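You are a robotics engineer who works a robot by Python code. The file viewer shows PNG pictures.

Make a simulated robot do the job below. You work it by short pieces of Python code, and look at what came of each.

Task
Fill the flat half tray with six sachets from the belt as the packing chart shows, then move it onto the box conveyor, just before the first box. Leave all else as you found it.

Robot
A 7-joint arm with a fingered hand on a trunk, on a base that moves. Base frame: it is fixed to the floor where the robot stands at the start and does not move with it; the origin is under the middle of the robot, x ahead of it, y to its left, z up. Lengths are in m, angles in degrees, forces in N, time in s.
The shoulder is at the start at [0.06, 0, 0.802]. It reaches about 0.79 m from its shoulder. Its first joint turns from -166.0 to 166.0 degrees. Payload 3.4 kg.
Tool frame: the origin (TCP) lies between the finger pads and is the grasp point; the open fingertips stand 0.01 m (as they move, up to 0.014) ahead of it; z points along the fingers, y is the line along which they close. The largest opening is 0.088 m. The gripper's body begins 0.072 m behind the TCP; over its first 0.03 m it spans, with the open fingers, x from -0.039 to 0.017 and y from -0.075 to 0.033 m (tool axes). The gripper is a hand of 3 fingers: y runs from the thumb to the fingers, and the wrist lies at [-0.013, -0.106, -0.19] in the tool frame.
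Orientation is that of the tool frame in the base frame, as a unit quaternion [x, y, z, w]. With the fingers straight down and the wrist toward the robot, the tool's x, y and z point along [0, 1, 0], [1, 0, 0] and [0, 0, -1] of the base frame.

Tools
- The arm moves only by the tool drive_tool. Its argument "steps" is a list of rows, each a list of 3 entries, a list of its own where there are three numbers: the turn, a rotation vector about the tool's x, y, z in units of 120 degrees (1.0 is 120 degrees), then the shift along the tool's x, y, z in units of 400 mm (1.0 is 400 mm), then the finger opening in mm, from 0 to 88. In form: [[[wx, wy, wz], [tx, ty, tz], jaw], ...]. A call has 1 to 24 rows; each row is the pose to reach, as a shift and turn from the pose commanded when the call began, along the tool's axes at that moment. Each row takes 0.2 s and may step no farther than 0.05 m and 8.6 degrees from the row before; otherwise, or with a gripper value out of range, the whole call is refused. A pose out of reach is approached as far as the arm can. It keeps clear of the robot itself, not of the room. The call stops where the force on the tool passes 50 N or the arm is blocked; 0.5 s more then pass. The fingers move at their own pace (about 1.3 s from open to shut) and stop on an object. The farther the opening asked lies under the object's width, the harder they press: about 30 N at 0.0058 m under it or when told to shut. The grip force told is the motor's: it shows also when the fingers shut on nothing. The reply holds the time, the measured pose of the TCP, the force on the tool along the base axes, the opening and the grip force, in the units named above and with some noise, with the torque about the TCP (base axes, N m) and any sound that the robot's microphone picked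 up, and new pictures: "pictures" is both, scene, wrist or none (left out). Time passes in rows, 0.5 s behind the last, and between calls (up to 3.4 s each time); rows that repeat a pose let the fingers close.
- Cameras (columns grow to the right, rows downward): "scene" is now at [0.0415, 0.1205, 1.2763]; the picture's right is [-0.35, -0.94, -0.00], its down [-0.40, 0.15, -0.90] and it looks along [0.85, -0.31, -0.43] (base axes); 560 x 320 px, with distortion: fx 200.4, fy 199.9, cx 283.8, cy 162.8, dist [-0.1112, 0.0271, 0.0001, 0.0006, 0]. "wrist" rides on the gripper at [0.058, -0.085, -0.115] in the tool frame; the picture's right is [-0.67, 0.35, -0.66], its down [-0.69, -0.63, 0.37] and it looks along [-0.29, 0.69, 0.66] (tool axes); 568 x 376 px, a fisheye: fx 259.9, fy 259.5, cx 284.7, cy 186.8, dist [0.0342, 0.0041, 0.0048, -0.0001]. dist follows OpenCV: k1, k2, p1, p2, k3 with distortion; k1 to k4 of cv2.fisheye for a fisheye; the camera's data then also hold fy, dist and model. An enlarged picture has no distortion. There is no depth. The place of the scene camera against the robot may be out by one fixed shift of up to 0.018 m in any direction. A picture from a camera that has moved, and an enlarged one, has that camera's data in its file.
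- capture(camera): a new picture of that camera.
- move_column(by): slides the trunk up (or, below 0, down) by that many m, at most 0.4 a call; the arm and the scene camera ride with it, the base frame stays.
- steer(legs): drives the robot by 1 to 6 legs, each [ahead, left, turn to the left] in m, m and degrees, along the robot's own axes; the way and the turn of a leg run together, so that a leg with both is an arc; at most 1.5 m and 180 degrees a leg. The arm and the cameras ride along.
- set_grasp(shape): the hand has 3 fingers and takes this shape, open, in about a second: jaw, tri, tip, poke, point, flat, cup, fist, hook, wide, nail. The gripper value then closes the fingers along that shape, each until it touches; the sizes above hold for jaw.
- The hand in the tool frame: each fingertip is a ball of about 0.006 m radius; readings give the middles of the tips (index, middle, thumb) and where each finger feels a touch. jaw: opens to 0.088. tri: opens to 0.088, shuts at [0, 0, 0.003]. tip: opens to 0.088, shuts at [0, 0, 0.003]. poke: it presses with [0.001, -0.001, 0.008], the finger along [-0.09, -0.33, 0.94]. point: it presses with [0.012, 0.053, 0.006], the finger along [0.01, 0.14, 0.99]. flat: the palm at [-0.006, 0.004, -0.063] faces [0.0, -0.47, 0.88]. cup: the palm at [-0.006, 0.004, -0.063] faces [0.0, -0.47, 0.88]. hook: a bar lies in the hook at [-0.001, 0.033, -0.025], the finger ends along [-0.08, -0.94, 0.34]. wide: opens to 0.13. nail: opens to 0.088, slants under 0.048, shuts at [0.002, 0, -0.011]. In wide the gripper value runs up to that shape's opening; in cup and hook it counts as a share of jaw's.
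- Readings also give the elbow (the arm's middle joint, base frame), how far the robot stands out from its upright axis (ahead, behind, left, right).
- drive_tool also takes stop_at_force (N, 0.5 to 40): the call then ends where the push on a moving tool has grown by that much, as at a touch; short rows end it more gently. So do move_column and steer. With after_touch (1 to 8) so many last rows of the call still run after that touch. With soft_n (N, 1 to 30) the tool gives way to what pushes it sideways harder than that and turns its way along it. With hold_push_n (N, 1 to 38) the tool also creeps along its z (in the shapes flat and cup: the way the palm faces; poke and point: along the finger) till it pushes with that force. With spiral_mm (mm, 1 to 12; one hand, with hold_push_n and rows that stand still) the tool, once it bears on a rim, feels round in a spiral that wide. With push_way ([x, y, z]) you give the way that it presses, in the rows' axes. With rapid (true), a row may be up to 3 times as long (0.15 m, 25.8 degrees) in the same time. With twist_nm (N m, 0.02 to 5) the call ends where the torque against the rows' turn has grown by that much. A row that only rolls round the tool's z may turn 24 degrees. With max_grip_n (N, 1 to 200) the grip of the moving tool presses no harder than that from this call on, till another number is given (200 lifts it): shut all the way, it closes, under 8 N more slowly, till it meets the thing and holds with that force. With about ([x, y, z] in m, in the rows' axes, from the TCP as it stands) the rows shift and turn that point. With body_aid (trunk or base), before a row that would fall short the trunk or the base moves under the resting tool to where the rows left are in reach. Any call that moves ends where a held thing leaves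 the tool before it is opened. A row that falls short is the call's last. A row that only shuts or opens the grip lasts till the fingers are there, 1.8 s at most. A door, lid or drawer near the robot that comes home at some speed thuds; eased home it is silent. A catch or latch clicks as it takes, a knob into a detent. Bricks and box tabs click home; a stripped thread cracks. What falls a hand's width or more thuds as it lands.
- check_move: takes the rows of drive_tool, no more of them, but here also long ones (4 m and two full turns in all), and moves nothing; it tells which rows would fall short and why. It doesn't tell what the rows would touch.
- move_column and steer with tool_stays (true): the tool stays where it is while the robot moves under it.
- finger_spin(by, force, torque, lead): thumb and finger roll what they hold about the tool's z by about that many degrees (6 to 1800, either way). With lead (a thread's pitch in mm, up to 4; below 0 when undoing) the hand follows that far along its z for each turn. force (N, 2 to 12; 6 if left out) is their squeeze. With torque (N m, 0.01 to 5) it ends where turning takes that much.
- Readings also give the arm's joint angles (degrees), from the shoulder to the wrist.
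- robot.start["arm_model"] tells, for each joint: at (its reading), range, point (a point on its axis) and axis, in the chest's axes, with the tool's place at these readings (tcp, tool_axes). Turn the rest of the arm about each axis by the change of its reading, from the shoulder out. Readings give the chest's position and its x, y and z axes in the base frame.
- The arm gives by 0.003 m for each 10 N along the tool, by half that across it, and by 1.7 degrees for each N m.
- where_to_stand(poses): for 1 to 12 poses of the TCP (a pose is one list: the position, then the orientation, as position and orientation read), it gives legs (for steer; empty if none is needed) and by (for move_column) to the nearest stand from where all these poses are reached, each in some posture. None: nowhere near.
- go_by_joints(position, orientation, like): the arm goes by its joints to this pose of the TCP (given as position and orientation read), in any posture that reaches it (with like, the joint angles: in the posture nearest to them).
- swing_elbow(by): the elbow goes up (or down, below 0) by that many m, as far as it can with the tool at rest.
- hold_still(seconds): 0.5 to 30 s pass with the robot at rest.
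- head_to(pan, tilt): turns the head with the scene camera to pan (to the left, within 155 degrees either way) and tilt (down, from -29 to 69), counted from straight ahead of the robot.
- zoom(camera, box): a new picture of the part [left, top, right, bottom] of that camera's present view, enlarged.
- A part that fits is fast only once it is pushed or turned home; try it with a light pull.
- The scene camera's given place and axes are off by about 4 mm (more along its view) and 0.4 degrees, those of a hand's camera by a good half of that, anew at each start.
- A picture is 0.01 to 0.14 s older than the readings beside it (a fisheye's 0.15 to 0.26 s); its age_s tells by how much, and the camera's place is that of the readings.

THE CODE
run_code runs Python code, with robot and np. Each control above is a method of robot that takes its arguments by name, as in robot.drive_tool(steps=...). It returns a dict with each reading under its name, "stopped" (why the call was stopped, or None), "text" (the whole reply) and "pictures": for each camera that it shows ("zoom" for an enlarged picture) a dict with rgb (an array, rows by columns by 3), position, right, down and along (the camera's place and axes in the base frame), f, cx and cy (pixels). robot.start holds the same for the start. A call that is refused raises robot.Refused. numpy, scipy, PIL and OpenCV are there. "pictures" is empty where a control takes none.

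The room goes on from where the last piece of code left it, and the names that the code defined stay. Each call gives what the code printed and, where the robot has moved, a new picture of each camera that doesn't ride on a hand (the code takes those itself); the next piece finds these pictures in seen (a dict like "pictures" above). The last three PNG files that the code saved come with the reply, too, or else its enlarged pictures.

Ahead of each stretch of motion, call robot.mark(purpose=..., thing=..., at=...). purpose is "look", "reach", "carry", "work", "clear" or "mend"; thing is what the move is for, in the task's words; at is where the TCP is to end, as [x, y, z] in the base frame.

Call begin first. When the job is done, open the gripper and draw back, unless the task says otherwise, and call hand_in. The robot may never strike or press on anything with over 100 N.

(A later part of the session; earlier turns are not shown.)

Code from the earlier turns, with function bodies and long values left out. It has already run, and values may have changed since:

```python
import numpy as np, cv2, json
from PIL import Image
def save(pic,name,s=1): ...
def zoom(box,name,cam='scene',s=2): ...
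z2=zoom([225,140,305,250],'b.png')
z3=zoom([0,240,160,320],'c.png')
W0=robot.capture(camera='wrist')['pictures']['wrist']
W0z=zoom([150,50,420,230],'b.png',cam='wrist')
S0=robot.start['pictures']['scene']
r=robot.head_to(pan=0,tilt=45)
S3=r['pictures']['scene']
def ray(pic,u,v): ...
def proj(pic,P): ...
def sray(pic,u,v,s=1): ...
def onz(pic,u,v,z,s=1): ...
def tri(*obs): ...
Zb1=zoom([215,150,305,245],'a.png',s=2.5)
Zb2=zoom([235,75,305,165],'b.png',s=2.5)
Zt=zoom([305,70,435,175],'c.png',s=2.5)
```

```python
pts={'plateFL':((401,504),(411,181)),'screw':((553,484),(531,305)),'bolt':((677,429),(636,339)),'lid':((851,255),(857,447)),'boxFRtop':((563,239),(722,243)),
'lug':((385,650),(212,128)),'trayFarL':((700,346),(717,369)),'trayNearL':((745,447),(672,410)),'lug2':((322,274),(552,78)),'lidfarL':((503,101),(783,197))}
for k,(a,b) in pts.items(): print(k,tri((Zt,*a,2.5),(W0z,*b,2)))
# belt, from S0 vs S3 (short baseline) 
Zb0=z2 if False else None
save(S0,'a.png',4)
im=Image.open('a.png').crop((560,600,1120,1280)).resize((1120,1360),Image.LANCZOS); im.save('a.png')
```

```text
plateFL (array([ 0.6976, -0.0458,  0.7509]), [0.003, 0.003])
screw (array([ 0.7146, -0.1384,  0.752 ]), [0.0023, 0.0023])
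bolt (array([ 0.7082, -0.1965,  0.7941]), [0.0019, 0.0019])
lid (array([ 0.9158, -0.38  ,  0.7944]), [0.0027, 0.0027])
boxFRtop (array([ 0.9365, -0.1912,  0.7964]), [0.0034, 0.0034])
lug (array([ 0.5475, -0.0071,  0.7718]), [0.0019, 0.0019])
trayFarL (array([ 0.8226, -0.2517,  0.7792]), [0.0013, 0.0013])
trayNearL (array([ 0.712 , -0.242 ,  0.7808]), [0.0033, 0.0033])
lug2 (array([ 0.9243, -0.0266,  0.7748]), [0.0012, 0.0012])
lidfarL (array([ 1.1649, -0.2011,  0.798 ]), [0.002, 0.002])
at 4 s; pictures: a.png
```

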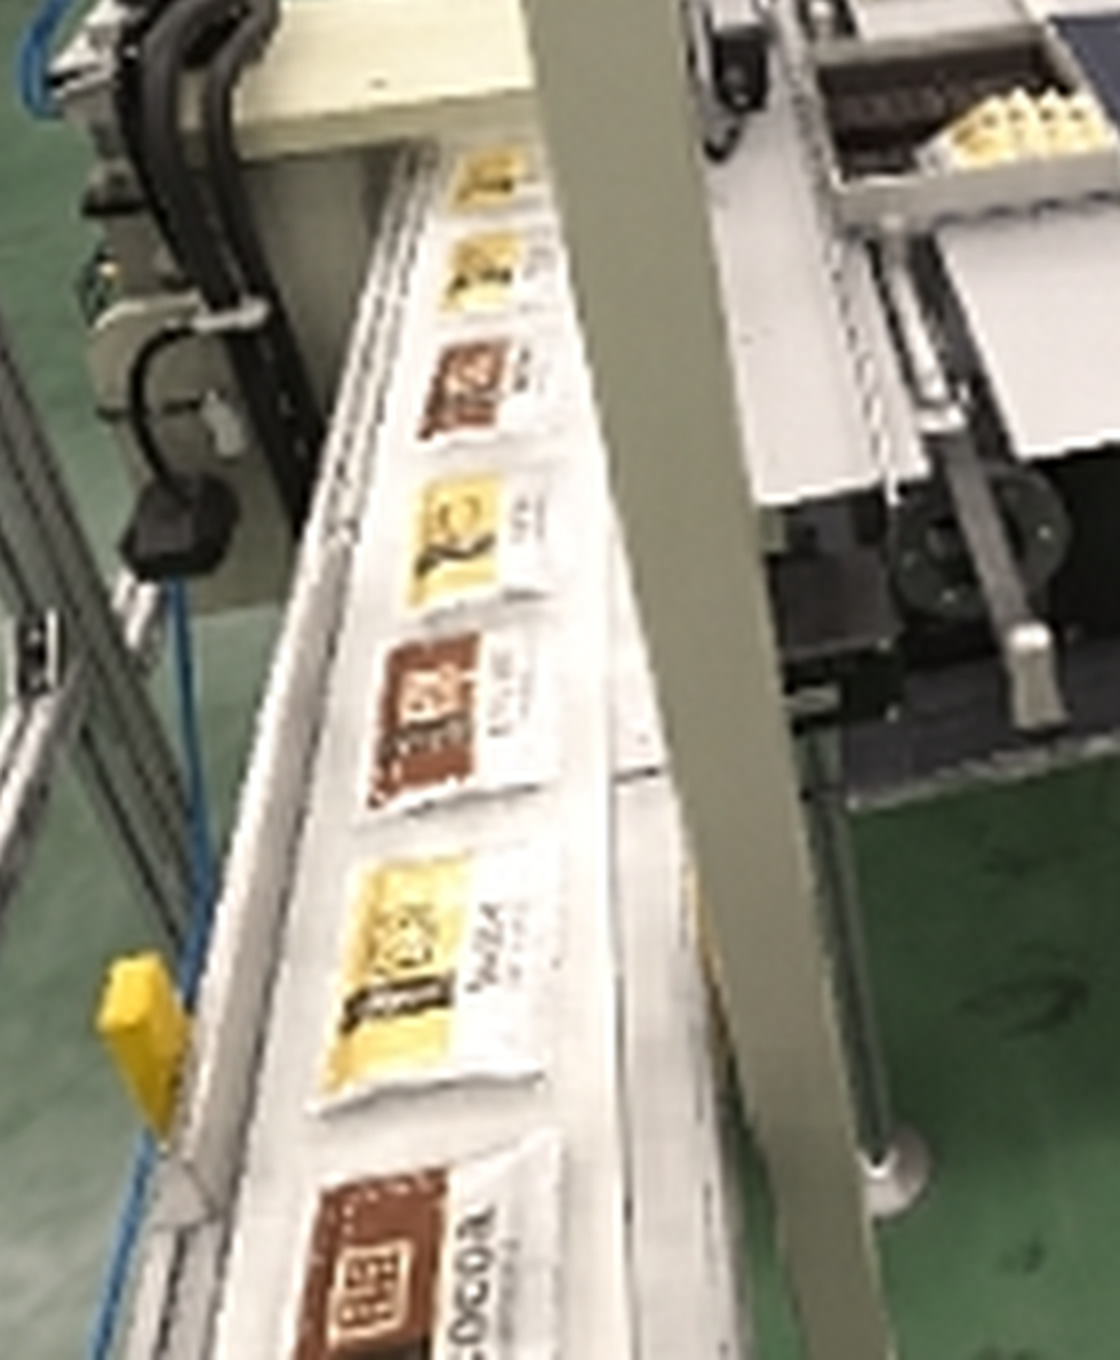

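```python
def c0(u,v): return (S0,u+1120,v+1200,8)
for k,a,b in [('ic1',(370,1293),(Zb1,627,427,2.5)),('ic2',(403,940),(Zb1,684,160,2.5)),('c2',(305,1110),(Zb1,584,281,2.5)),('sens',(137,990),(Zb1,455,145,2.5)),
   ('ic3',(428,702),(Zb2,633,622,2.5)),('c1 top',(447,1167),(Zb1,703,351,2.5)),('lug',(1030,638),(Zb2,1232,708,2.5))]:
    print(k,tri(c0(*a),b))
for z in (0.78,0.80,0.82,0.85):
    c=[onz(Zb1,u,v,z,2.5) for u,v in [(515,588),(760,606),(802,345),(582,331)]]
    print(z,np.round(c,3).tolist(),np.linalg.norm(c[0]-c[1]),np.linalg.norm(c[1]-c[2]))
for z in (0.78,):
    c=[onz(Zt,u,v,z,2.5) for u,v in [(742,447),(1064,456),(978,346),(693,345)]]
    print('tray',np.round(c,3).tolist())
print('ribs',[onz(Zt,u,v,0.76,2.5).round(3) for u,v in [(752,383),(784,383),(816,383),(846,383),(877,383),(908,383)]])
# post edges
for pic,s,ps in [(S3,2.5,[(746,5),(803,5),(722,690),(735,690)]),(S0,2.5,[(459,5),(525,5),(590,790),(625,790)]),(W0,2,[(108,20),(163,20),(117,385),(138,385)])]:
    for u,v in ps:
        o,d=sray(pic,u,v,s); print(o[:2],np.degrees(np.arctan2(d[1],d[0])).round(2), 'y at .36',(o[1]+d[1]/d[0]*(.36-o[0])).round(3), 'at .40',(o[1]+d[1]/d[0]*(.40-o[0])).round(3))
```

```text
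ic1 (array([0.325 , 0.2444, 0.8097]), [0.0002, 0.0002])
ic2 (array([0.4389, 0.2375, 0.8118]), [0.0009, 0.0009])
c2 (array([0.405 , 0.273 , 0.7844]), [0.0011, 0.0011])
sens (array([0.4399, 0.3193, 0.8178]), [0.0002, 0.0002])
ic3 (array([0.539 , 0.2303, 0.8215]), [0.0002, 0.0002])
c1 top (array([0.3558, 0.2237, 0.8088]), [0.001, 0.001])
lug (array([ 0.5685, -0.0141,  0.7509]), [0.0006, 0.0006])
0.78 [[0.286, 0.278, 0.78], [0.28, 0.202, 0.78], [0.379, 0.193, 0.78], [0.385, 0.271, 0.78]] 0.07660334193585845 0.09953100270950521
0.8 [[0.275, 0.273, 0.8], [0.269, 0.2, 0.8], [0.364, 0.191, 0.8], [0.37, 0.266, 0.8]] 0.0732828676430167 0.09521669830077067
0.82 [[0.264, 0.267, 0.82], [0.258, 0.198, 0.82], [0.349, 0.19, 0.82], [0.354, 0.261, 0.82]] 0.06996239335017498 0.09090239389203619
0.85 [[0.247, 0.26, 0.85], [0.242, 0.195, 0.85], [0.326, 0.188, 0.85], [0.332, 0.254, 0.85]] 0.06498168191091241 0.08443093727893443
tray [[0.708, -0.237, 0.78], [0.699, -0.418, 0.78], [0.819, -0.425, 0.78], [0.82, -0.245, 0.78]]
ribs [array([ 0.808, -0.285,  0.76 ]), array([ 0.808, -0.306,  0.76 ]), array([ 0.808, -0.326,  0.76 ]), array([ 0.808, -0.345,  0.76 ]), array([ 0.808, -0.365,  0.76 ]), array([ 0.808, -0.384,  0.76 ])]
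[0.0339 0.1583] -3.31 y at .36 0.139 at .40 0.137
[0.0339 0.1583] -8.57 y at .36 0.109 at .40 0.103
[0.0339 0.1583] -4.72 y at .36 0.131 at .40 0.128
[0.0339 0.1583] -9.84 y at .36 0.102 at .40 0.095
[0.0415 0.1205] 3.06 y at .36 0.137 at .40 0.14
[0.0415 0.1205] -2.73 y at .36 0.105 at .40 0.103
[0.0415 0.1205] 4.95 y at .36 0.148 at .40 0.152
[0.0415 0.1205] -1.86 y at .36 0.11 at .40 0.109
[ 0.1461 -0.1912] 58.04 y at .36 0.152 at .40 0.216
[ 0.1461 -0.1912] 51.92 y at .36 0.082 at .40 0.133
[ 0.1461 -0.1912] 57.74 y at .36 0.148 at .40 0.211
[ 0.1461 -0.1912] 51.8 y at .36 0.081 at .40 0.131
at 4 s; pictures: none, as the robot has not moved
```

```python
Zs1=zoom([230,182,280,228],'a.png',s=2.5)
Zs2=zoom([238,128,285,192],'b.png',s=2.5)
Zt2=zoom([365,105,428,140],'c.png',s=2.5)
for z in (Zs1,Zs2,Zt2): print(z['f'])
```

```text
1344.0
984.9
1582.1
at 4 s; pictures: a.png, b.png, c.png
```

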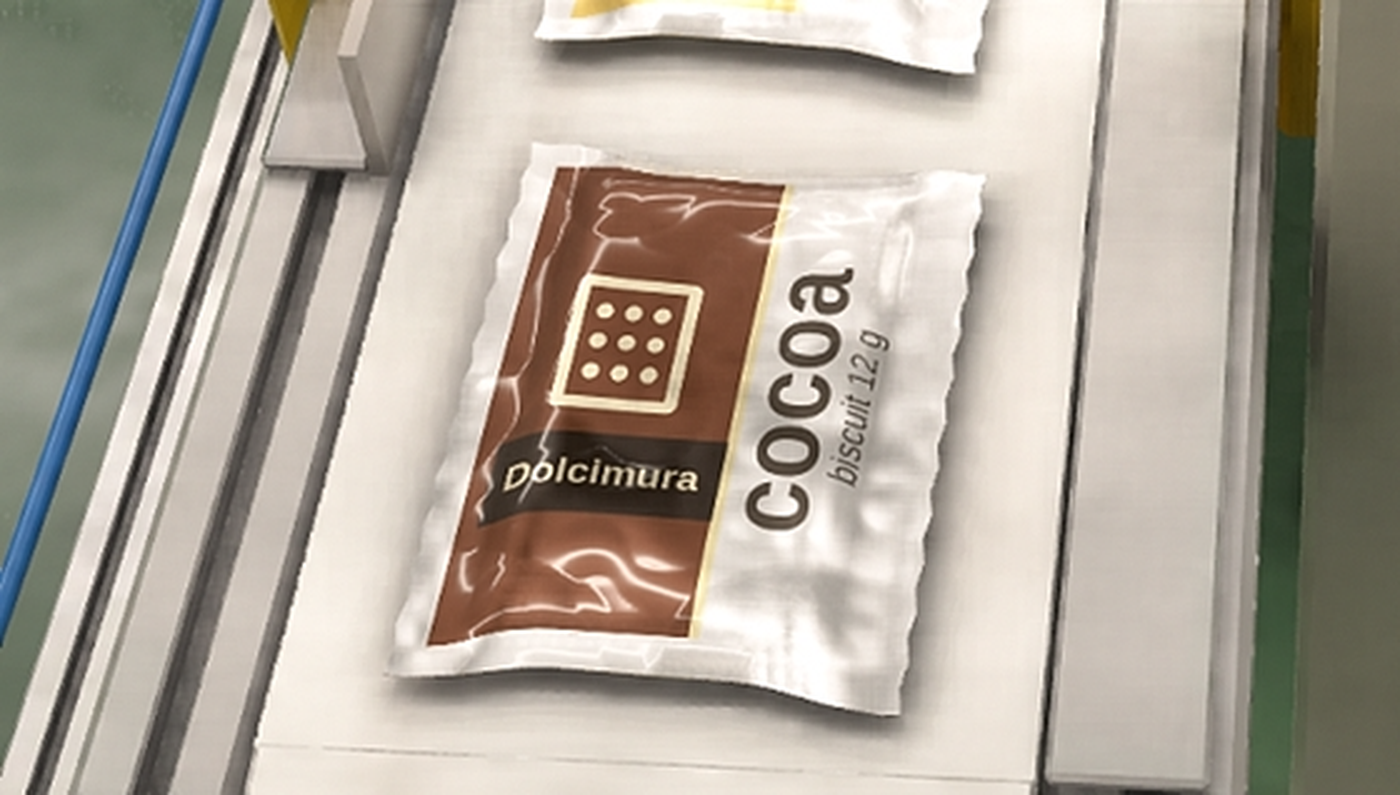

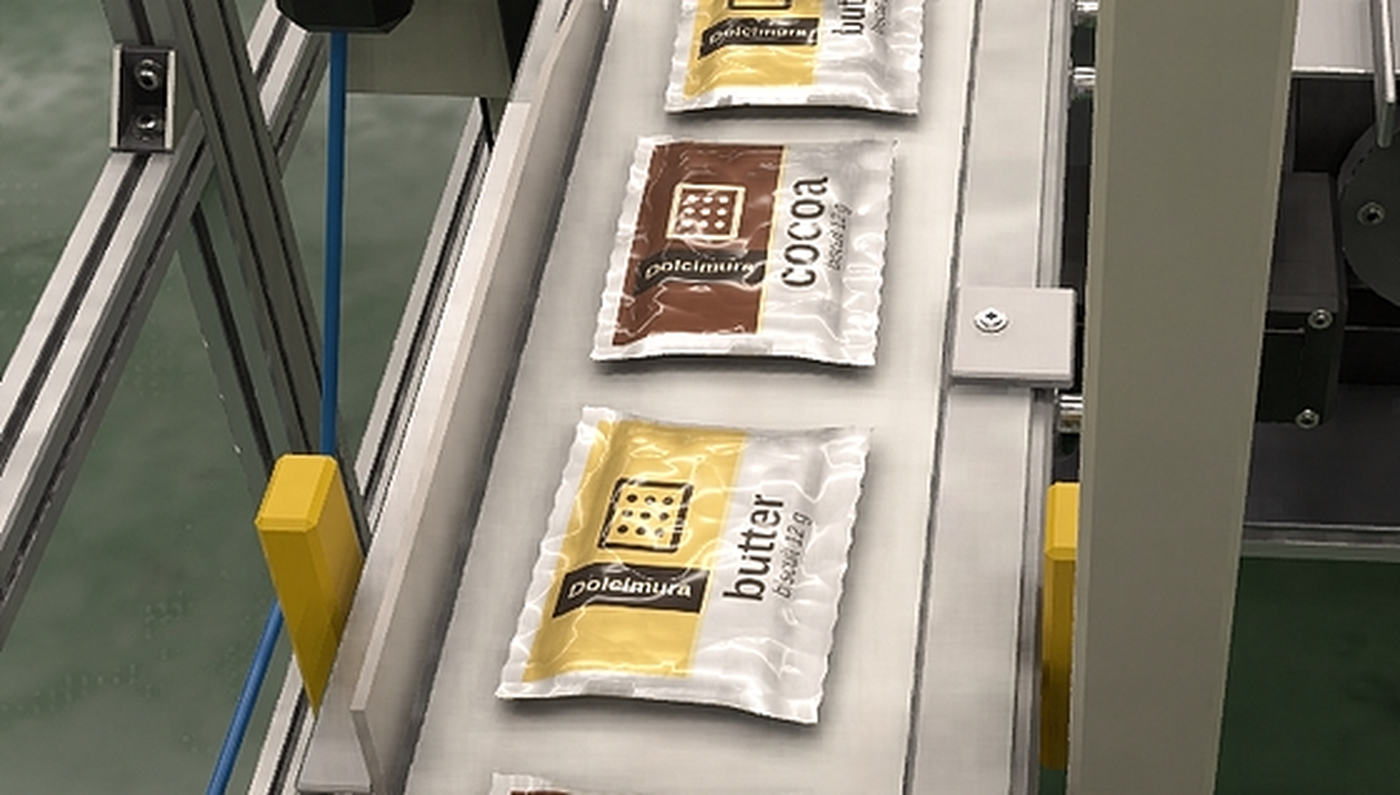

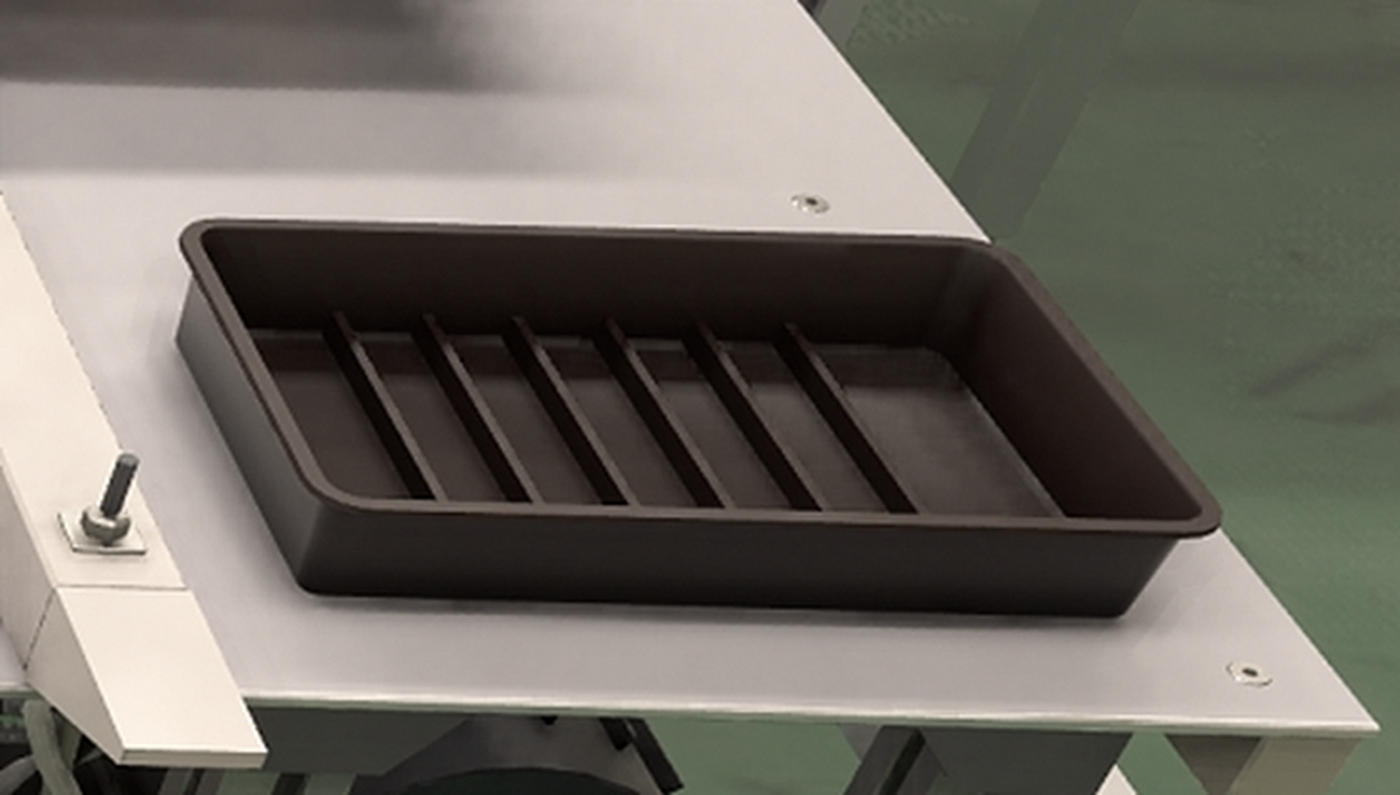

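```python
print('rim',[onz(Zt2,u,v,0.781,2.5).round(4) for u,v in [(322,505),(1235,535),(1000,240),(170,217)]])
print('bot',[onz(Zt2,u,v,0.751,2.5).round(4) for u,v in [(305,597),(1128,620),(172,340)]])
print('ribtop',[onz(Zt2,u,v,0.759,2.5).round(4) for u,v in [(340,313),(430,316),(520,318),(612,320),(702,322),(792,325)]])
print('floor',[onz(Zt2,u,v,0.753,2.5).round(4) for u,v in [(322,330),(775,342),(950,350),(1065,517)]])
for z in (0.80,0.81):
  for nm,pic,cs in [('1',Zs1,[(385,675),(900,715),(987,173),(533,143)]),('2',Zs2,[(495,696),(817,723),(874,428),(584,406)]),('3',Zs2,[(590,360),(874,365),(897,138),(638,136)]),
    ('4',Zb2,[(605,551),(781,553),(790,425),(623,425)]),('5',Zb2,[(628,392),(782,398),(806,297),(661,292)]),('6',Zb2,[(659,268),(802,275),(818,188),(684,185)]),('7',Zb2,[(680,165),(808,170),(825,100),(700,94)])]:
    c=np.array([onz(pic,u,v,z,2.5) for u,v in cs]); e=(c[2]-c[1]+c[3]-c[0])/2; w=(c[0]-c[1]+c[3]-c[2])/2
    print(z,nm,c.mean(0).round(4),np.linalg.norm(e).round(4),np.linalg.norm(w).round(4),np.degrees(np.arctan2(e[1],e[0])).round(1),np.degrees(np.arctan2(-w[0],w[1])).round(1))
print('plate',[onz(S3,u,v,0.9,2.5).round(3) for u,v in [(612,190),(738,190),(625,158)]])
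```

```text
rim [array([ 0.7076, -0.2386,  0.781 ]), array([ 0.6971, -0.4185,  0.781 ]), array([ 0.8098, -0.4244,  0.781 ]), array([ 0.8195, -0.2439,  0.781 ])]
bot [array([ 0.7178, -0.2491,  0.751 ]), array([ 0.7097, -0.418 ,  0.751 ]), array([ 0.817 , -0.2532,  0.751 ])]
ribtop [array([ 0.8154, -0.2882,  0.759 ]), array([ 0.8142, -0.3081,  0.759 ]), array([ 0.8134, -0.3281,  0.759 ]), array([ 0.8125, -0.3485,  0.759 ]), array([ 0.8117, -0.3685,  0.759 ]), array([ 0.8105, -0.3882,  0.759 ])]
floor [array([ 0.818 , -0.2871,  0.753 ]), array([ 0.813 , -0.3881,  0.753 ]), array([ 0.8097, -0.4262,  0.753 ]), array([ 0.7441, -0.4205,  0.753 ])]
0.8 1 [0.3191 0.2329 0.8   ] 0.0954 0.0746 -4.9 -4.7
0.8 2 [0.4357 0.2267 0.8   ] 0.0959 0.0749 -5.9 -6.1
0.8 3 [0.5514 0.2205 0.8   ] 0.0952 0.0747 -2.2 -1.1
0.8 4 [0.6585 0.212  0.8   ] 0.095 0.0752 -0.7 -0.5
0.8 5 [0.7776 0.2085 0.8   ] 0.0935 0.0732 -6.1 -4.0
0.8 6 [0.8951 0.202  0.8   ] 0.0954 0.0746 -4.7 -4.2
0.8 7 [1.0128 0.1988 0.8   ] 0.0942 0.0745 -4.9 -5.7
0.81 1 [0.3126 0.2312 0.81  ] 0.0932 0.0729 -4.9 -4.7
0.81 2 [0.4266 0.2251 0.81  ] 0.0937 0.0732 -5.9 -6.1
0.81 3 [0.5396 0.2191 0.81  ] 0.0931 0.073 -2.2 -1.1
0.81 4 [0.6443 0.2108 0.81  ] 0.0929 0.0735 -0.7 -0.5
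0.81 5 [0.7608 0.2074 0.81  ] 0.0914 0.0716 -6.1 -4.0
0.81 6 [0.8756 0.2011 0.81  ] 0.0932 0.0729 -4.7 -4.2
0.81 7 [0.9907 0.1978 0.81  ] 0.092 0.0728 -4.9 -5.7
plate [array([0.934, 0.335, 0.9  ]), array([0.93 , 0.109, 0.9  ]), array([1.111, 0.335, 0.9  ])]
at 4 s; pictures: none, as the robot has not moved
```

```python
print('base corner',tri((S3,945,707,2.5),(W0,105,490,2)))
for z in (0.3,0.4,0.5): print(z,[onz(S3,u,v,z,2.5).round(3) for u,v in [(695,708),(945,706)]])
print('bumper',[onz(W0,u,v,z,2).round(3) for z in (0.1,0.2) for u,v in [(200,560),(50,392),(90,745)]])
print('shelf',tri((Zt,943,782,2.5),(W0z,612,826,2)))
Za=zoom([265,255,420,320],'a.png',s=2.5)
Zw=zoom([0,100,200,376],'b.png',cam='wrist',s=2)
Zc=zoom([215,40,320,140],'c.png',s=2.5)
AM=robot.start['arm_model']
from scipy.spatial.transform import Rotation as Rot
q0=np.array(AM['at']); PT=np.array(AM['point']); AX=np.array(AM['axis']); AX=AX/np.linalg.norm(AX,axis=1)[:,None]
RNG=np.array(AM['range']); TCP0=np.array(AM['tcp']); R0=np.array(AM['tool_axes']).T
def rodr(a,t):
    K=np.array([[0,-a[2],a[1]],[a[2],0,-a[0]],[-a[1],a[0],0]]); return np.eye(3)+np.sin(t)*K+(1-np.cos(t))*K@K
def fk(q,base=(0,0,0),cz=0.8022):
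    R=rodr([0,0,1],np.radians(base[2])); t=np.array([base[0],base[1],cz]); P=[];A=[]
    for i in range(7):
        P.append(R@PT[i]+t); A.append(R@AX[i])
        Ri=rodr(AX[i],np.radians(q[i]-q0[i])); t=t+R@(PT[i]-Ri@PT[i]); R=R@Ri
    return R@TCP0+t,R@R0,np.array(P),np.array(A)
p,R,P,A=fk(np.zeros(7)); print(p,R,P,A,sep='\n')
```

```text
base corner (array([ 0.1708, -0.1077,  0.6249]), [0.0012, 0.0012])
0.3 [array([0.253, 0.184, 0.3  ]), array([ 0.246, -0.248,  0.3  ])]
0.4 [array([0.23 , 0.181, 0.4  ]), array([ 0.224, -0.205,  0.4  ])]
0.5 [array([0.207, 0.179, 0.5  ]), array([ 0.201, -0.162,  0.5  ])]
bumper [array([ 0.221, -0.19 ,  0.1  ]), array([0.243, 0.181, 0.1  ]), array([-0.123, -0.219,  0.1  ]), array([ 0.213, -0.19 ,  0.2  ]), array([0.232, 0.141, 0.2  ]), array([-0.094, -0.216,  0.2  ])]
shelf (array([ 0.7281, -0.4999,  0.4742]), [0.0026, 0.0026])
[0.0911 0.0122 1.5888]
[[-0.     -0.7981  0.6025]
 [ 1.     -0.0003 -0.0003]
 [ 0.0004  0.6025  0.7981]]
[[ 0.0606 -0.0002  0.649 ]
 [ 0.0607 -0.0002  0.8025]
 [ 0.0607 -0.0003  0.8806]
 [ 0.0952 -0.0003  1.0628]
 [ 0.061  -0.0004  1.1622]
 [ 0.0612 -0.0004  1.3735]
 [ 0.0613 -0.0004  1.4436]]
[[-0.0009  0.0003 -1.    ]
 [-0.      1.      0.0003]
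 [ 0.001  -0.0003  1.    ]
 [-0.      1.      0.0003]
 [ 0.001  -0.0004  1.    ]
 [-0.      1.      0.0004]
 [ 0.0009 -0.0003  1.    ]]
at 4 s; pictures: a.png, b.png, c.png
```

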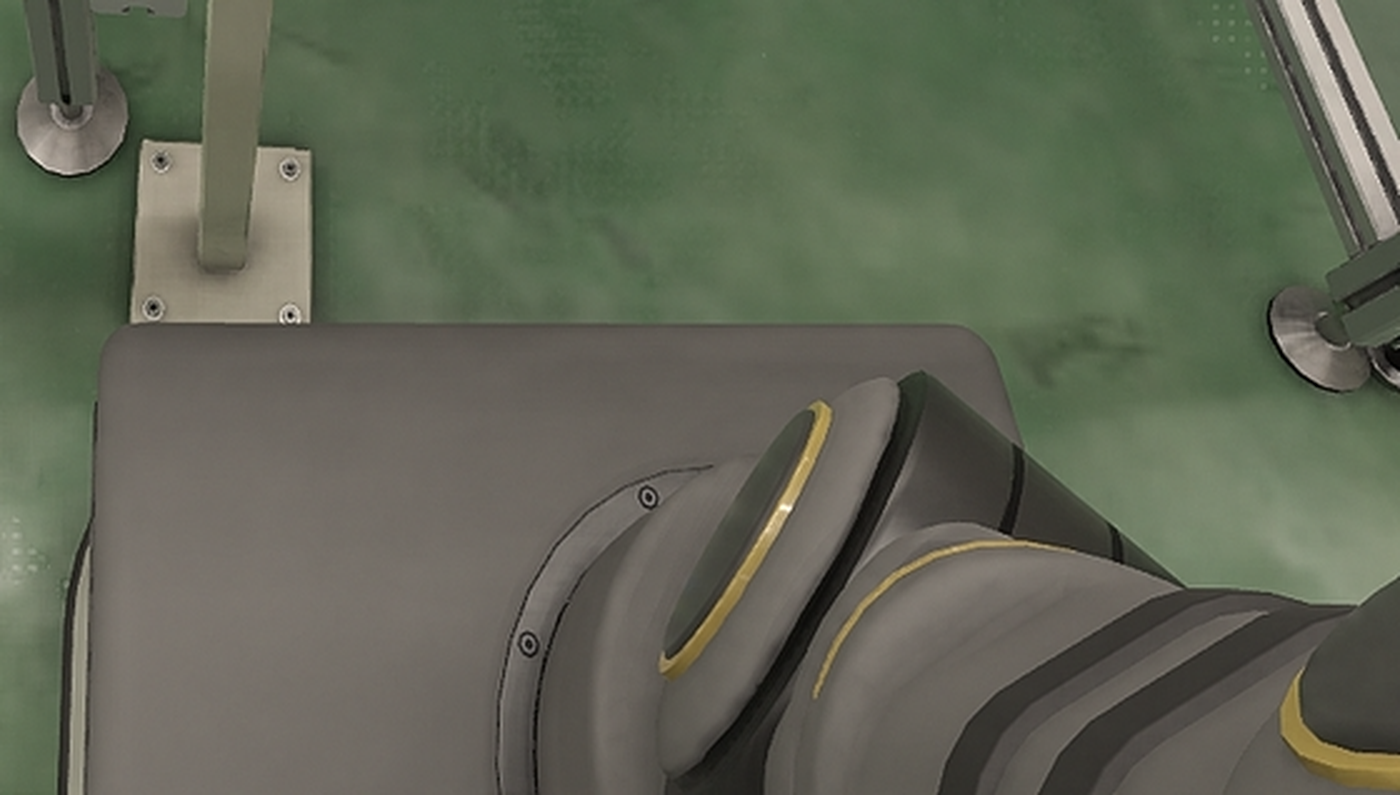

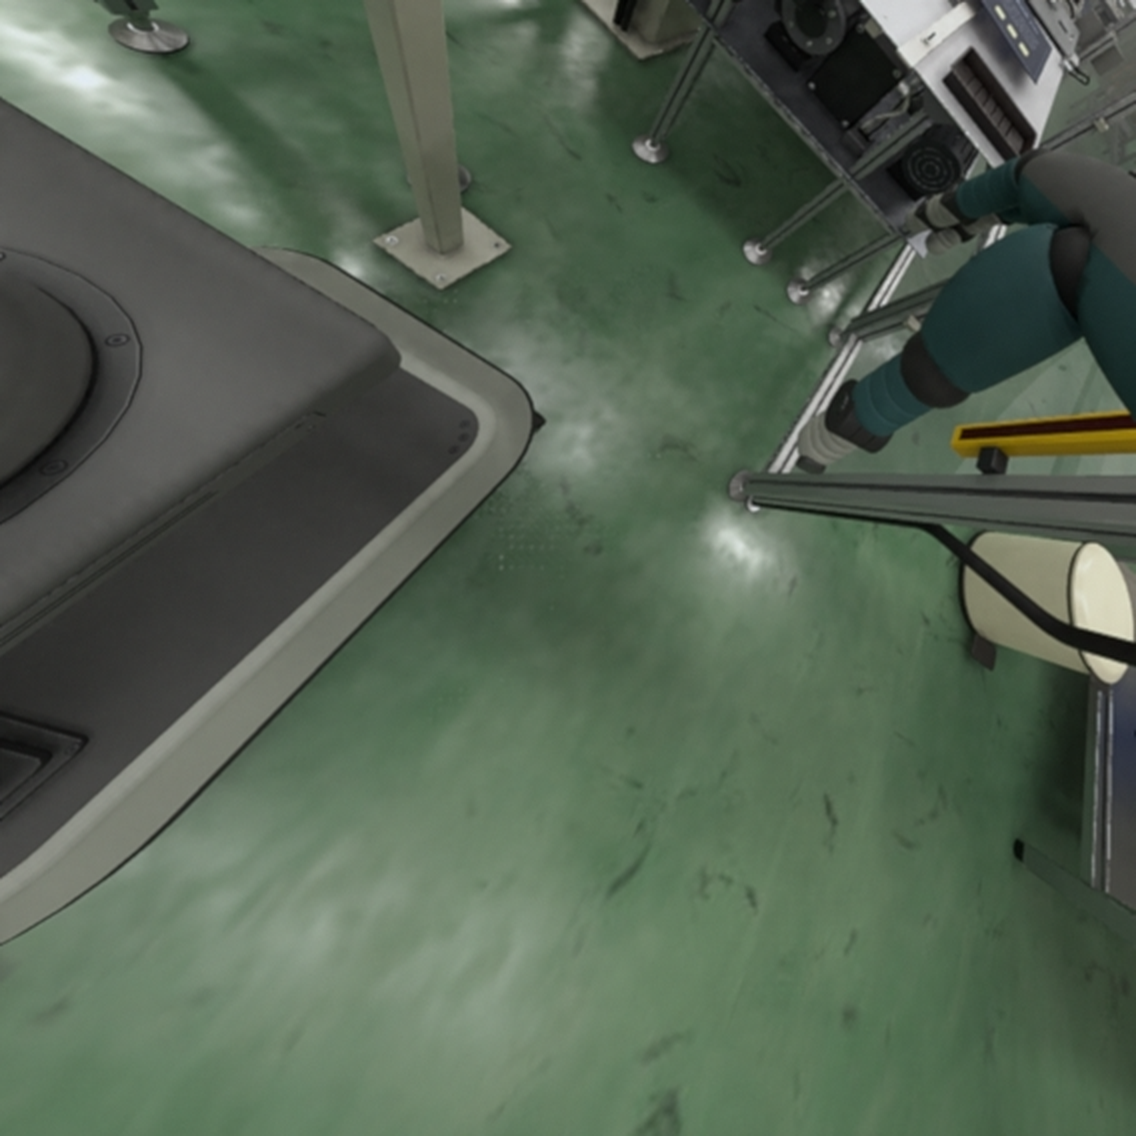

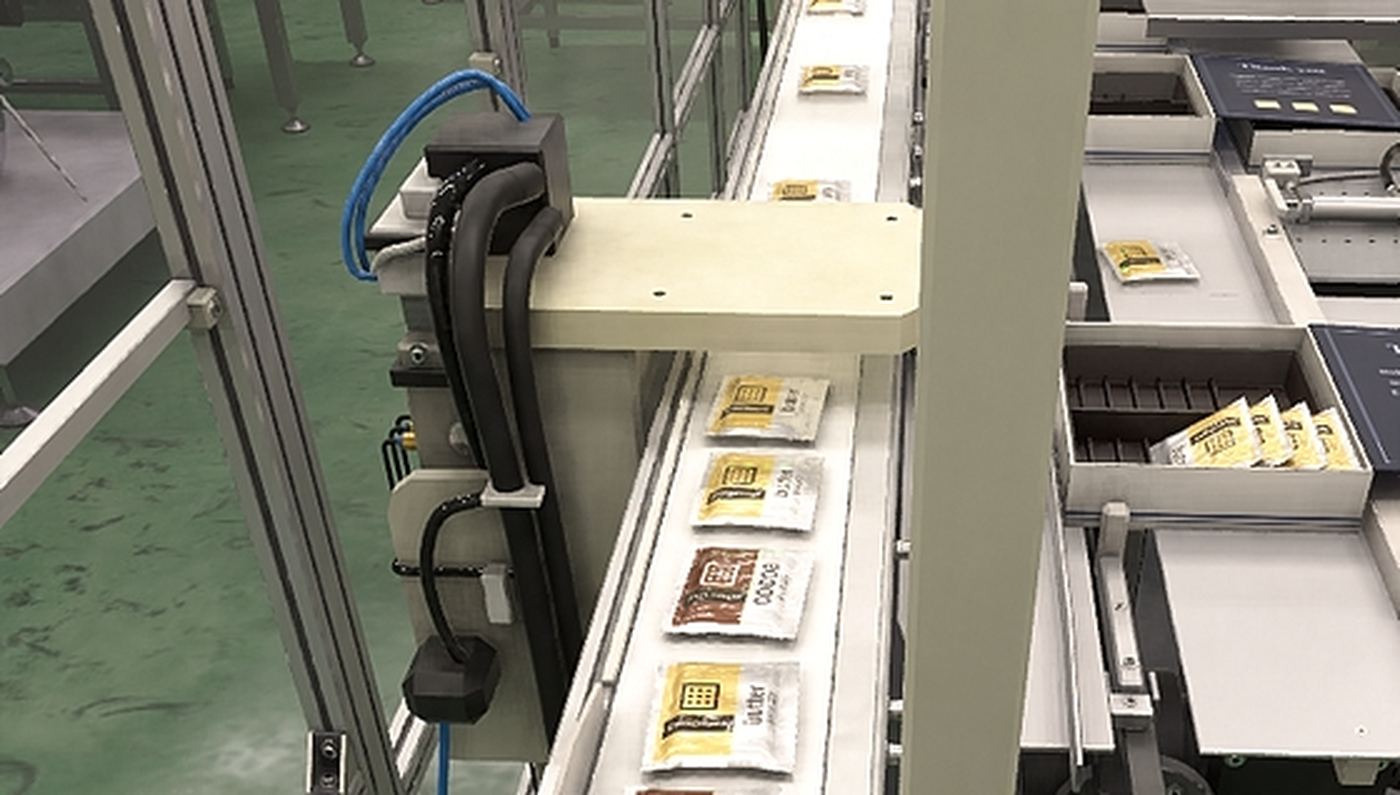

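```python
from scipy.optimize import least_squares
def Rz(a): return rodr([0,0,1],np.radians(a))
def Rx(a): return rodr([1,0,0],np.radians(a))
def Ry(a): return rodr([0,1,0],np.radians(a))
RD=np.array([[0,1,0],[1,0,0],[0,0,-1.]]).T
def Rtool(yaw,tilt=0): # yaw of tool y from base x; tilt raises the tool's +x side
    return Rz(yaw)@RD@Ry(tilt)
print(Rtool(180,60))
def ik(p,R,base,cz,qs,q3=None,w=0.02):
    def f(q):
        pp,RR,P,A=fk(q,base,cz)
        e=[*(pp-p)*1000,*Rot.from_matrix(RR@R.T).as_rotvec()*300]
        e+= list(w*(q-qs)*0.1)
        if q3 is not None: e.append((q[2]-q3)*0.3)
        return e
    s=least_squares(f,np.clip(qs,RNG[:,0]+.1,RNG[:,1]-.1),bounds=(RNG[:,0],RNG[:,1]))
    return s.x,np.linalg.norm(s.fun[:6])
POST=np.array([0.371,0.121])
def postclear(q,base,cz):
    p,R,P,A=fk(q,base,cz); out=[]
    def seg(a,b):
        ts=np.linspace(0,1,25)[:,None]; X=(a+(b-a)*ts)[:,:2]; d=np.maximum(abs(X-POST)-0.018,0); return np.linalg.norm(d,axis=1).min()
    cam=p+R@[0.058,-0.085,-0.115]
    return np.round([seg(P[1],P[3]),seg(P[3],P[5]),seg(P[5],p),seg(cam,cam)],3)
SA={1:(0.319,0.233,-4.8),2:(0.436,0.227,-6),3:(0.551,0.2205,-1.7),4:(0.6585,0.212,-0.6),5:(0.778,0.2085,-5),6:(0.895,0.202,-4.5)}
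B=(0.43,-0.25,0); 
for cz in (0.92,1.0):
  print('cz',cz)
  for k in (3,4,6):
    x,y,a=SA[k]
    for q3 in (-40,0,40):
        q,e=ik(np.array([x,y+0.012,0.803]),Rtool(a),B,cz,np.array([-70,50,0,60,0,60,0.]),q3)
        print('pick',k,q.round(0),round(e,1),fk(q,B,cz)[2][3].round(2),postclear(q,B,cz))
  for y in (-0.418,-0.318):
    for q3 in (-60,-30,0,30):
      for s7 in (-120,120):
        q,e=ik(np.array([0.76,y,0.797]),Rtool(177,60),B,cz,np.array([0,40,q3,80,0,80,s7]),q3)
        if e<1: print('place',y,q.round(0),round(e,1),fk(q,B,cz)[2][3].round(2))
```

```text
[[-0.    -1.    -0.   ]
 [-0.5    0.    -0.866]
 [ 0.866  0.    -0.5  ]]
cz 0.92
pick 3 [-122.   44.  -40.   81.  -12.   66.   98.] 0.0 [ 0.4  -0.07  1.09] [0.174 0.038 0.101 0.173]
pick 3 [-96.  37.  -0.  81. -39.  72. 113.] 0.0 [ 0.47 -0.07  1.11] [0.189 0.064 0.101 0.173]
pick 3 [-69.  44.  40.  81. -63.  85. 123.] 0.0 [ 0.54 -0.06  1.09] [0.222 0.08  0.101 0.173]
pick 4 [-110.   42.  -40.   84.  -13.   56.   87.] 0.0 [ 0.44 -0.06  1.1 ] [0.174 0.112 0.179 0.234]
pick 4 [-82.  35.  -0.  84. -42.  63. 103.] 0.0 [ 0.51 -0.07  1.11] [0.217 0.148 0.179 0.234]
pick 4 [-55.  42.  40.  84. -66.  76. 113.] 0.0 [ 0.58 -0.08  1.1 ] [0.268 0.171 0.179 0.234]
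pick 6 [-73.  62. -40.  46.   3.  59.  61.] 0.0 [ 0.58 -0.02  1.02] [0.232 0.232 0.406 0.448]
pick 6 [-57.  57.  -0.  46. -37.  62.  75.] 0.0 [ 0.62 -0.05  1.03] [0.277 0.277 0.406 0.448]
pick 6 [-41.  62.  40.  46. -73.  72.  83.] 0.0 [ 0.66 -0.07  1.02] [0.318 0.319 0.406 0.448]
place -0.418 [ -49.   57.  -60.  110.   -7.   78. -166.] 0.0 [ 0.66 -0.1   1.05]
place -0.418 [-59.  81. -78. 110.  17.  80. 172.] 0.2 [ 0.65 -0.05  0.96]
place -0.418 [ -26.   39.  -30.  110.  -29.   84. -145.] 0.0 [ 0.67 -0.18  1.1 ]
place -0.418 [-59.  81. -78. 110.  17.  79. 172.] 0.7 [ 0.65 -0.05  0.96]
place -0.418 [   0.   35.   -0.  110.  -42.   92. -134.] 0.0 [ 0.67 -0.25  1.11]
place -0.418 [  27.   39.   30.  110.  -53.  102. -124.] 0.0 [ 0.67 -0.32  1.1 ]
place -0.318 [ -63.   59.  -60.  107.    2.   90. -162.] 0.0 [ 0.62 -0.06  1.04]
place -0.318 [-73.  89. -83. 107.  26.  96. 172.] 0.3 [ 0.6  -0.01  0.92]
place -0.318 [ -40.   41.  -30.  107.  -18.   93. -141.] 0.0 [ 0.65 -0.14  1.1 ]
place -0.318 [-73.  88. -82. 107.  25.  96. 172.] 0.8 [ 0.6  -0.01  0.92]
place -0.318 [ -14.   37.    0.  107.  -29.   98. -128.] 0.0 [ 0.67 -0.21  1.11]
place -0.318 [  11.   41.   30.  107.  -40.  106. -116.] 0.0 [ 0.68 -0.27  1.1 ]
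cz 1.0
pick 3 [-123.   53.  -40.   83.   -7.   57.  101.] 0.0 [ 0.39 -0.05  1.13] [0.152 0.03  0.101 0.173]
pick 3 [-96.  46.  -0.  82. -42.  64. 120.] 0.0 [ 0.47 -0.04  1.16] [0.166 0.064 0.101 0.173]
pick 3 [-68.  53.  40.  82. -70.  80. 131.] 0.0 [ 0.55 -0.03  1.13] [0.213 0.084 0.101 0.173]
pick 4 [-110.   52.  -40.   86.   -9.   47.   91.] 0.0 [ 0.43 -0.04  1.14] [0.146 0.101 0.179 0.234]
pick 4 [-82.  44.  -0.  86. -46.  56. 112.] 0.0 [ 0.52 -0.05  1.16] [0.198 0.148 0.179 0.234]
pick 4 [-54.  52.  40.  86. -75.  72. 122.] 0.0 [ 0.6  -0.06  1.14] [0.267 0.174 0.179 0.234]
pick 6 [-74.  70. -40.  49.   4.  50.  65.] 0.0 [ 0.58 -0.01  1.07] [0.225 0.225 0.406 0.448]
pick 6 [-57.  64.  -0.  49. -40.  55.  82.] 0.0 [ 0.63 -0.04  1.08] [0.277 0.278 0.406 0.448]
pick 6 [-40.  70.  40.  49. -79.  67.  90.] 0.0 [ 0.67 -0.07  1.07] [0.321 0.326 0.406 0.448]
place -0.418 [ -50.   77.  -60.  106.   11.   73. -171.] 0.0 [ 0.68 -0.07  1.04]
place -0.418 [-58.  96. -73. 106.  32.  80. 172.] 0.2 [ 0.65 -0.05  0.96]
place -0.418 [ -26.   54.  -30.  105.  -22.   75. -143.] 0.0 [ 0.7  -0.17  1.13]
place -0.418 [-58.  96. -73. 106.  32.  79. 172.] 0.7 [ 0.65 -0.05  0.96]
place -0.418 [   0.   49.   -0.  105.  -42.   85. -128.] 0.0 [ 0.71 -0.25  1.15]
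place -0.418 [  27.   54.   30.  105.  -59.   99. -116.] 0.0 [ 0.7  -0.34  1.13]
place -0.318 [ -63.   77.  -60.  102.   18.   86. -166.] 0.0 [ 0.63 -0.03  1.04]
place -0.318 [-73. 105. -80. 102.  42.  99. 172.] 0.4 [ 0.6  -0.02  0.93]
place -0.318 [ -40.   56.  -30.  102.  -10.   84. -140.] 0.0 [ 0.68 -0.11  1.12]
place -0.318 [ -14.   50.   -0.  102.  -29.   90. -123.] 0.0 [ 0.71 -0.2   1.14]
place -0.318 [  12.   56.   30.  102.  -45.  101. -109.] 0.0 [ 0.72 -0.28  1.12]
at 4 s; pictures: none, as the robot has not moved
```

```python
from scipy.interpolate import CubicSpline, PchipInterpolator
from scipy.spatial.transform import Slerp
ST={'r':r}
def upd(r):
    ST['r']=r; return r
def pose():
    r=ST['r']; return np.array(r['position']),Rot.from_quat(r['orientation']).as_matrix()
def yawtilt(R):
    yaw=np.degrees(np.arctan2(R[1,1],R[0,1])); M=(Rz(yaw)@RD).T@R
    return yaw,np.degrees(np.arctan2(M[0,2],M[0,0])),np.degrees(np.arcsin(R[2,1]))
def show(r=None):
    r=r or ST['r']; p=np.array(r['position']); R=Rot.from_quat(r['orientation']).as_matrix()
    print('t',r['time_s'],'stopped',r['stopped'],'p',p,'yaw/tilt/roll',np.round(yawtilt(R),1),'F',r['ft_force'],'T',r['ft_torque'],'w',r['gripper_width'],'g',r['grasp_force'])
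    print('  q',r['joint angles'],'elbow',r['elbow'],'base',r['robot x, y, heading'],'chest',r['chest position'],'tips',r['fingertips'])
    known={'stopped','text','time_s','position','orientation','ft_force','ft_torque','gripper_width','grasp_force','shape','fingertips','joint angles','elbow','trunk travel left (down, up)','robot x, y, heading','stands out','chest position','chest axes','head pan, tilt','pictures'}
    ex={k:v for k,v in r.items() if k not in known}
    if ex: print('  ',ex)
def rows_of(poses,ref=None):
    p0,Rr=ref or pose(); out=[]
    for p,R,j in poses:
        out.append([(Rot.from_matrix(Rr.T@R).as_rotvec(degrees=True)/120).tolist(),(Rr.T@(np.array(p)-p0)/0.4).tolist(),float(j)])
    return out
def path(way,step=0.042,astep=7.8,ease=True,n=None):
    # way: rows of [x,y,z,yaw,tilt,jaw]; first is the present pose
    W=np.array(way,float)
    def cost(a,b):
        ang=Rot.from_matrix(Rtool(*a[3:5]).T@Rtool(*b[3:5])).magnitude()*180/np.pi
        return max(np.linalg.norm(b[:3]-a[:3])/step,ang/astep,1e-6)
    s=np.r_[0,np.cumsum([cost(W[i],W[i+1]) for i in range(len(W)-1)])]
    f=PchipInterpolator(s,W); D=f(np.linspace(0,s[-1],400))
    c=np.r_[0,np.cumsum([cost(D[i],D[i+1]) for i in range(len(D)-1)])]
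    if n is None: n=int(np.ceil(c[-1]+(1.0 if ease else 0)))
    wts=np.ones(n)
    if ease and n>=4: wts[0]=0.55; wts[-1]=0.45
    t=np.cumsum(wts)/wts.sum()*c[-1]
    return np.array([np.interp(t,c,D[:,k]) for k in range(6)]).T
def poses_of(Pth): return [(w[:3],Rtool(w[3],w[4]),w[5]) for w in Pth]
def here(jaw,yawnear=0):
    p,R=pose(); y,t,_=yawtilt(R); y=(y-yawnear+180)%360-180+yawnear
    return [*p,y,t,jaw]
Pth=path([here(88),[0.225,0.0,0.93,0,0,88],[0.24,0.18,0.915,-3,0,88],[0.30,0.236,0.90,-5,0,88],[0.40,0.239,0.885,-6,0,88]])
print(Pth)
c=robot.check_move(steps=rows_of(poses_of(Pth))); print(c['text'])
```

```text
[[ 0.23   -0.2264  0.923   0.0001 -0.0696 88.    ]
 [ 0.2277 -0.1853  0.926   0.0001 -0.0498 88.    ]
 [ 0.2263 -0.1441  0.9281  0.     -0.032  88.    ]
 [ 0.2255 -0.1028  0.9292  0.     -0.0173 88.    ]
 [ 0.2251 -0.0615  0.9298  0.     -0.0065 88.    ]
 [ 0.225  -0.0202  0.93    0.     -0.0007 88.    ]
 [ 0.2252  0.0211  0.9297 -0.0667  0.     88.    ]
 [ 0.2266  0.0623  0.9277 -0.5     0.     88.    ]
 [ 0.2295  0.1034  0.9244 -1.2119  0.     88.    ]
 [ 0.234   0.1442  0.9199 -2.1096  0.     88.    ]
 [ 0.2412  0.1844  0.9143 -3.1151  0.     88.    ]
 [ 0.2648  0.2172  0.9075 -4.1175  0.     88.    ]
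 [ 0.3     0.236   0.9    -5.0003  0.     88.    ]
 [ 0.3407  0.2381  0.8929 -5.5906  0.     88.    ]
 [ 0.3815  0.2389  0.8872 -5.9354  0.     88.    ]
 [ 0.4     0.239   0.885  -6.      0.     88.    ]]
would fall short: row 10, 11, 12, 13, 14, 15 (row 10: the arm would meet the robot's body; short by 0.021 m and 0.0 degrees; another posture of the arm reaches the last pose; with body_aid the robot looks for a place from which the rows are in reach)
fingertips at the last pose, as now bent (base frame): [[0.45, 0.238, 0.884], [0.45, 0.224, 0.883], [0.351, 0.243, 0.885]]
at 4 s; pictures: scene
```

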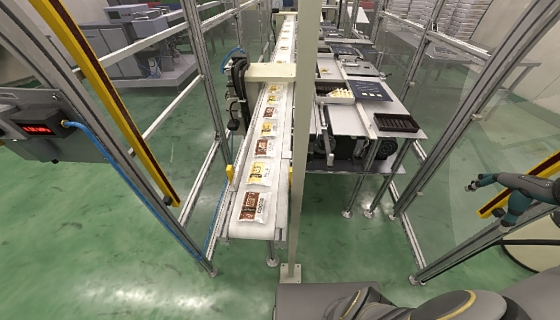

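```python
def handclear(Pth):
    m=9
    for w in Pth:
        R=Rtool(w[3],w[4])
        for pt,rad in [([0,0.07,-0.01],0.015),([0,0.06,-0.05],0.02),([0,-0.07,-0.01],0.015),([-0.011,-0.02,-0.09],0.055),([-0.013,-0.07,-0.14],0.05),([-0.013,-0.106,-0.19],0.06),([0.058,-0.085,-0.115],0.03)]:
            X=(w[:3]+R@pt)[:2]; m=min(m,np.linalg.norm(np.maximum(abs(X-POST)-0.018,0))-rad)
    return round(m,3)
cands={
'A':[here(88),[0.26,0.0,0.90,25,0,88],[0.255,0.13,0.885,45,0,88],[0.275,0.215,0.88,35,0,88],[0.33,0.239,0.88,10,0,88],[0.40,0.239,0.88,-6,0,88]],
'B':[here(88),[0.24,0.0,0.88,10,0,88],[0.235,0.13,0.865,20,0,88],[0.27,0.215,0.865,15,0,88],[0.33,0.239,0.865,3,0,88],[0.40,0.239,0.865,-6,0,88]],
'C':[here(88),[0.25,0.0,0.89,20,0,88],[0.245,0.13,0.875,30,0,88],[0.27,0.215,0.875,25,0,88],[0.33,0.239,0.875,8,0,88],[0.40,0.239,0.875,-6,0,88]]}
for k,w in cands.items():
    Pth=path(w); c=robot.check_move(steps=rows_of(poses_of(Pth))); print(k,len(Pth),handclear(Pth),c['text'][:260])
```

```text
A 18 0.023 would fall short: row 12, 13, 14, 15 (row 12: the arm would meet the robot's body; short by 0.004 m and 1.0 degrees; another posture of the arm reaches the last pose; with body_aid the robot looks for a place from which the rows are in reach)
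fingertips at the
B 16 0.035 would fall short: row 10, 11, 12, 13, 14, 15, 16 (row 10: the arm would meet the robot's body; short by 0.041 m and 1.0 degrees; another posture of the arm reaches the last pose; with body_aid the robot looks for a place from which the rows are in reach)
finge
C 17 0.03 would fall short: row 11, 12, 13, 14, 15, 16, 17 (row 11: the arm would meet the robot's body; short by 0.025 m and 1.0 degrees; another posture of the arm reaches the last pose; with body_aid the robot looks for a place from which the rows are in reach)
finge
at 4 s; pictures: scene
```

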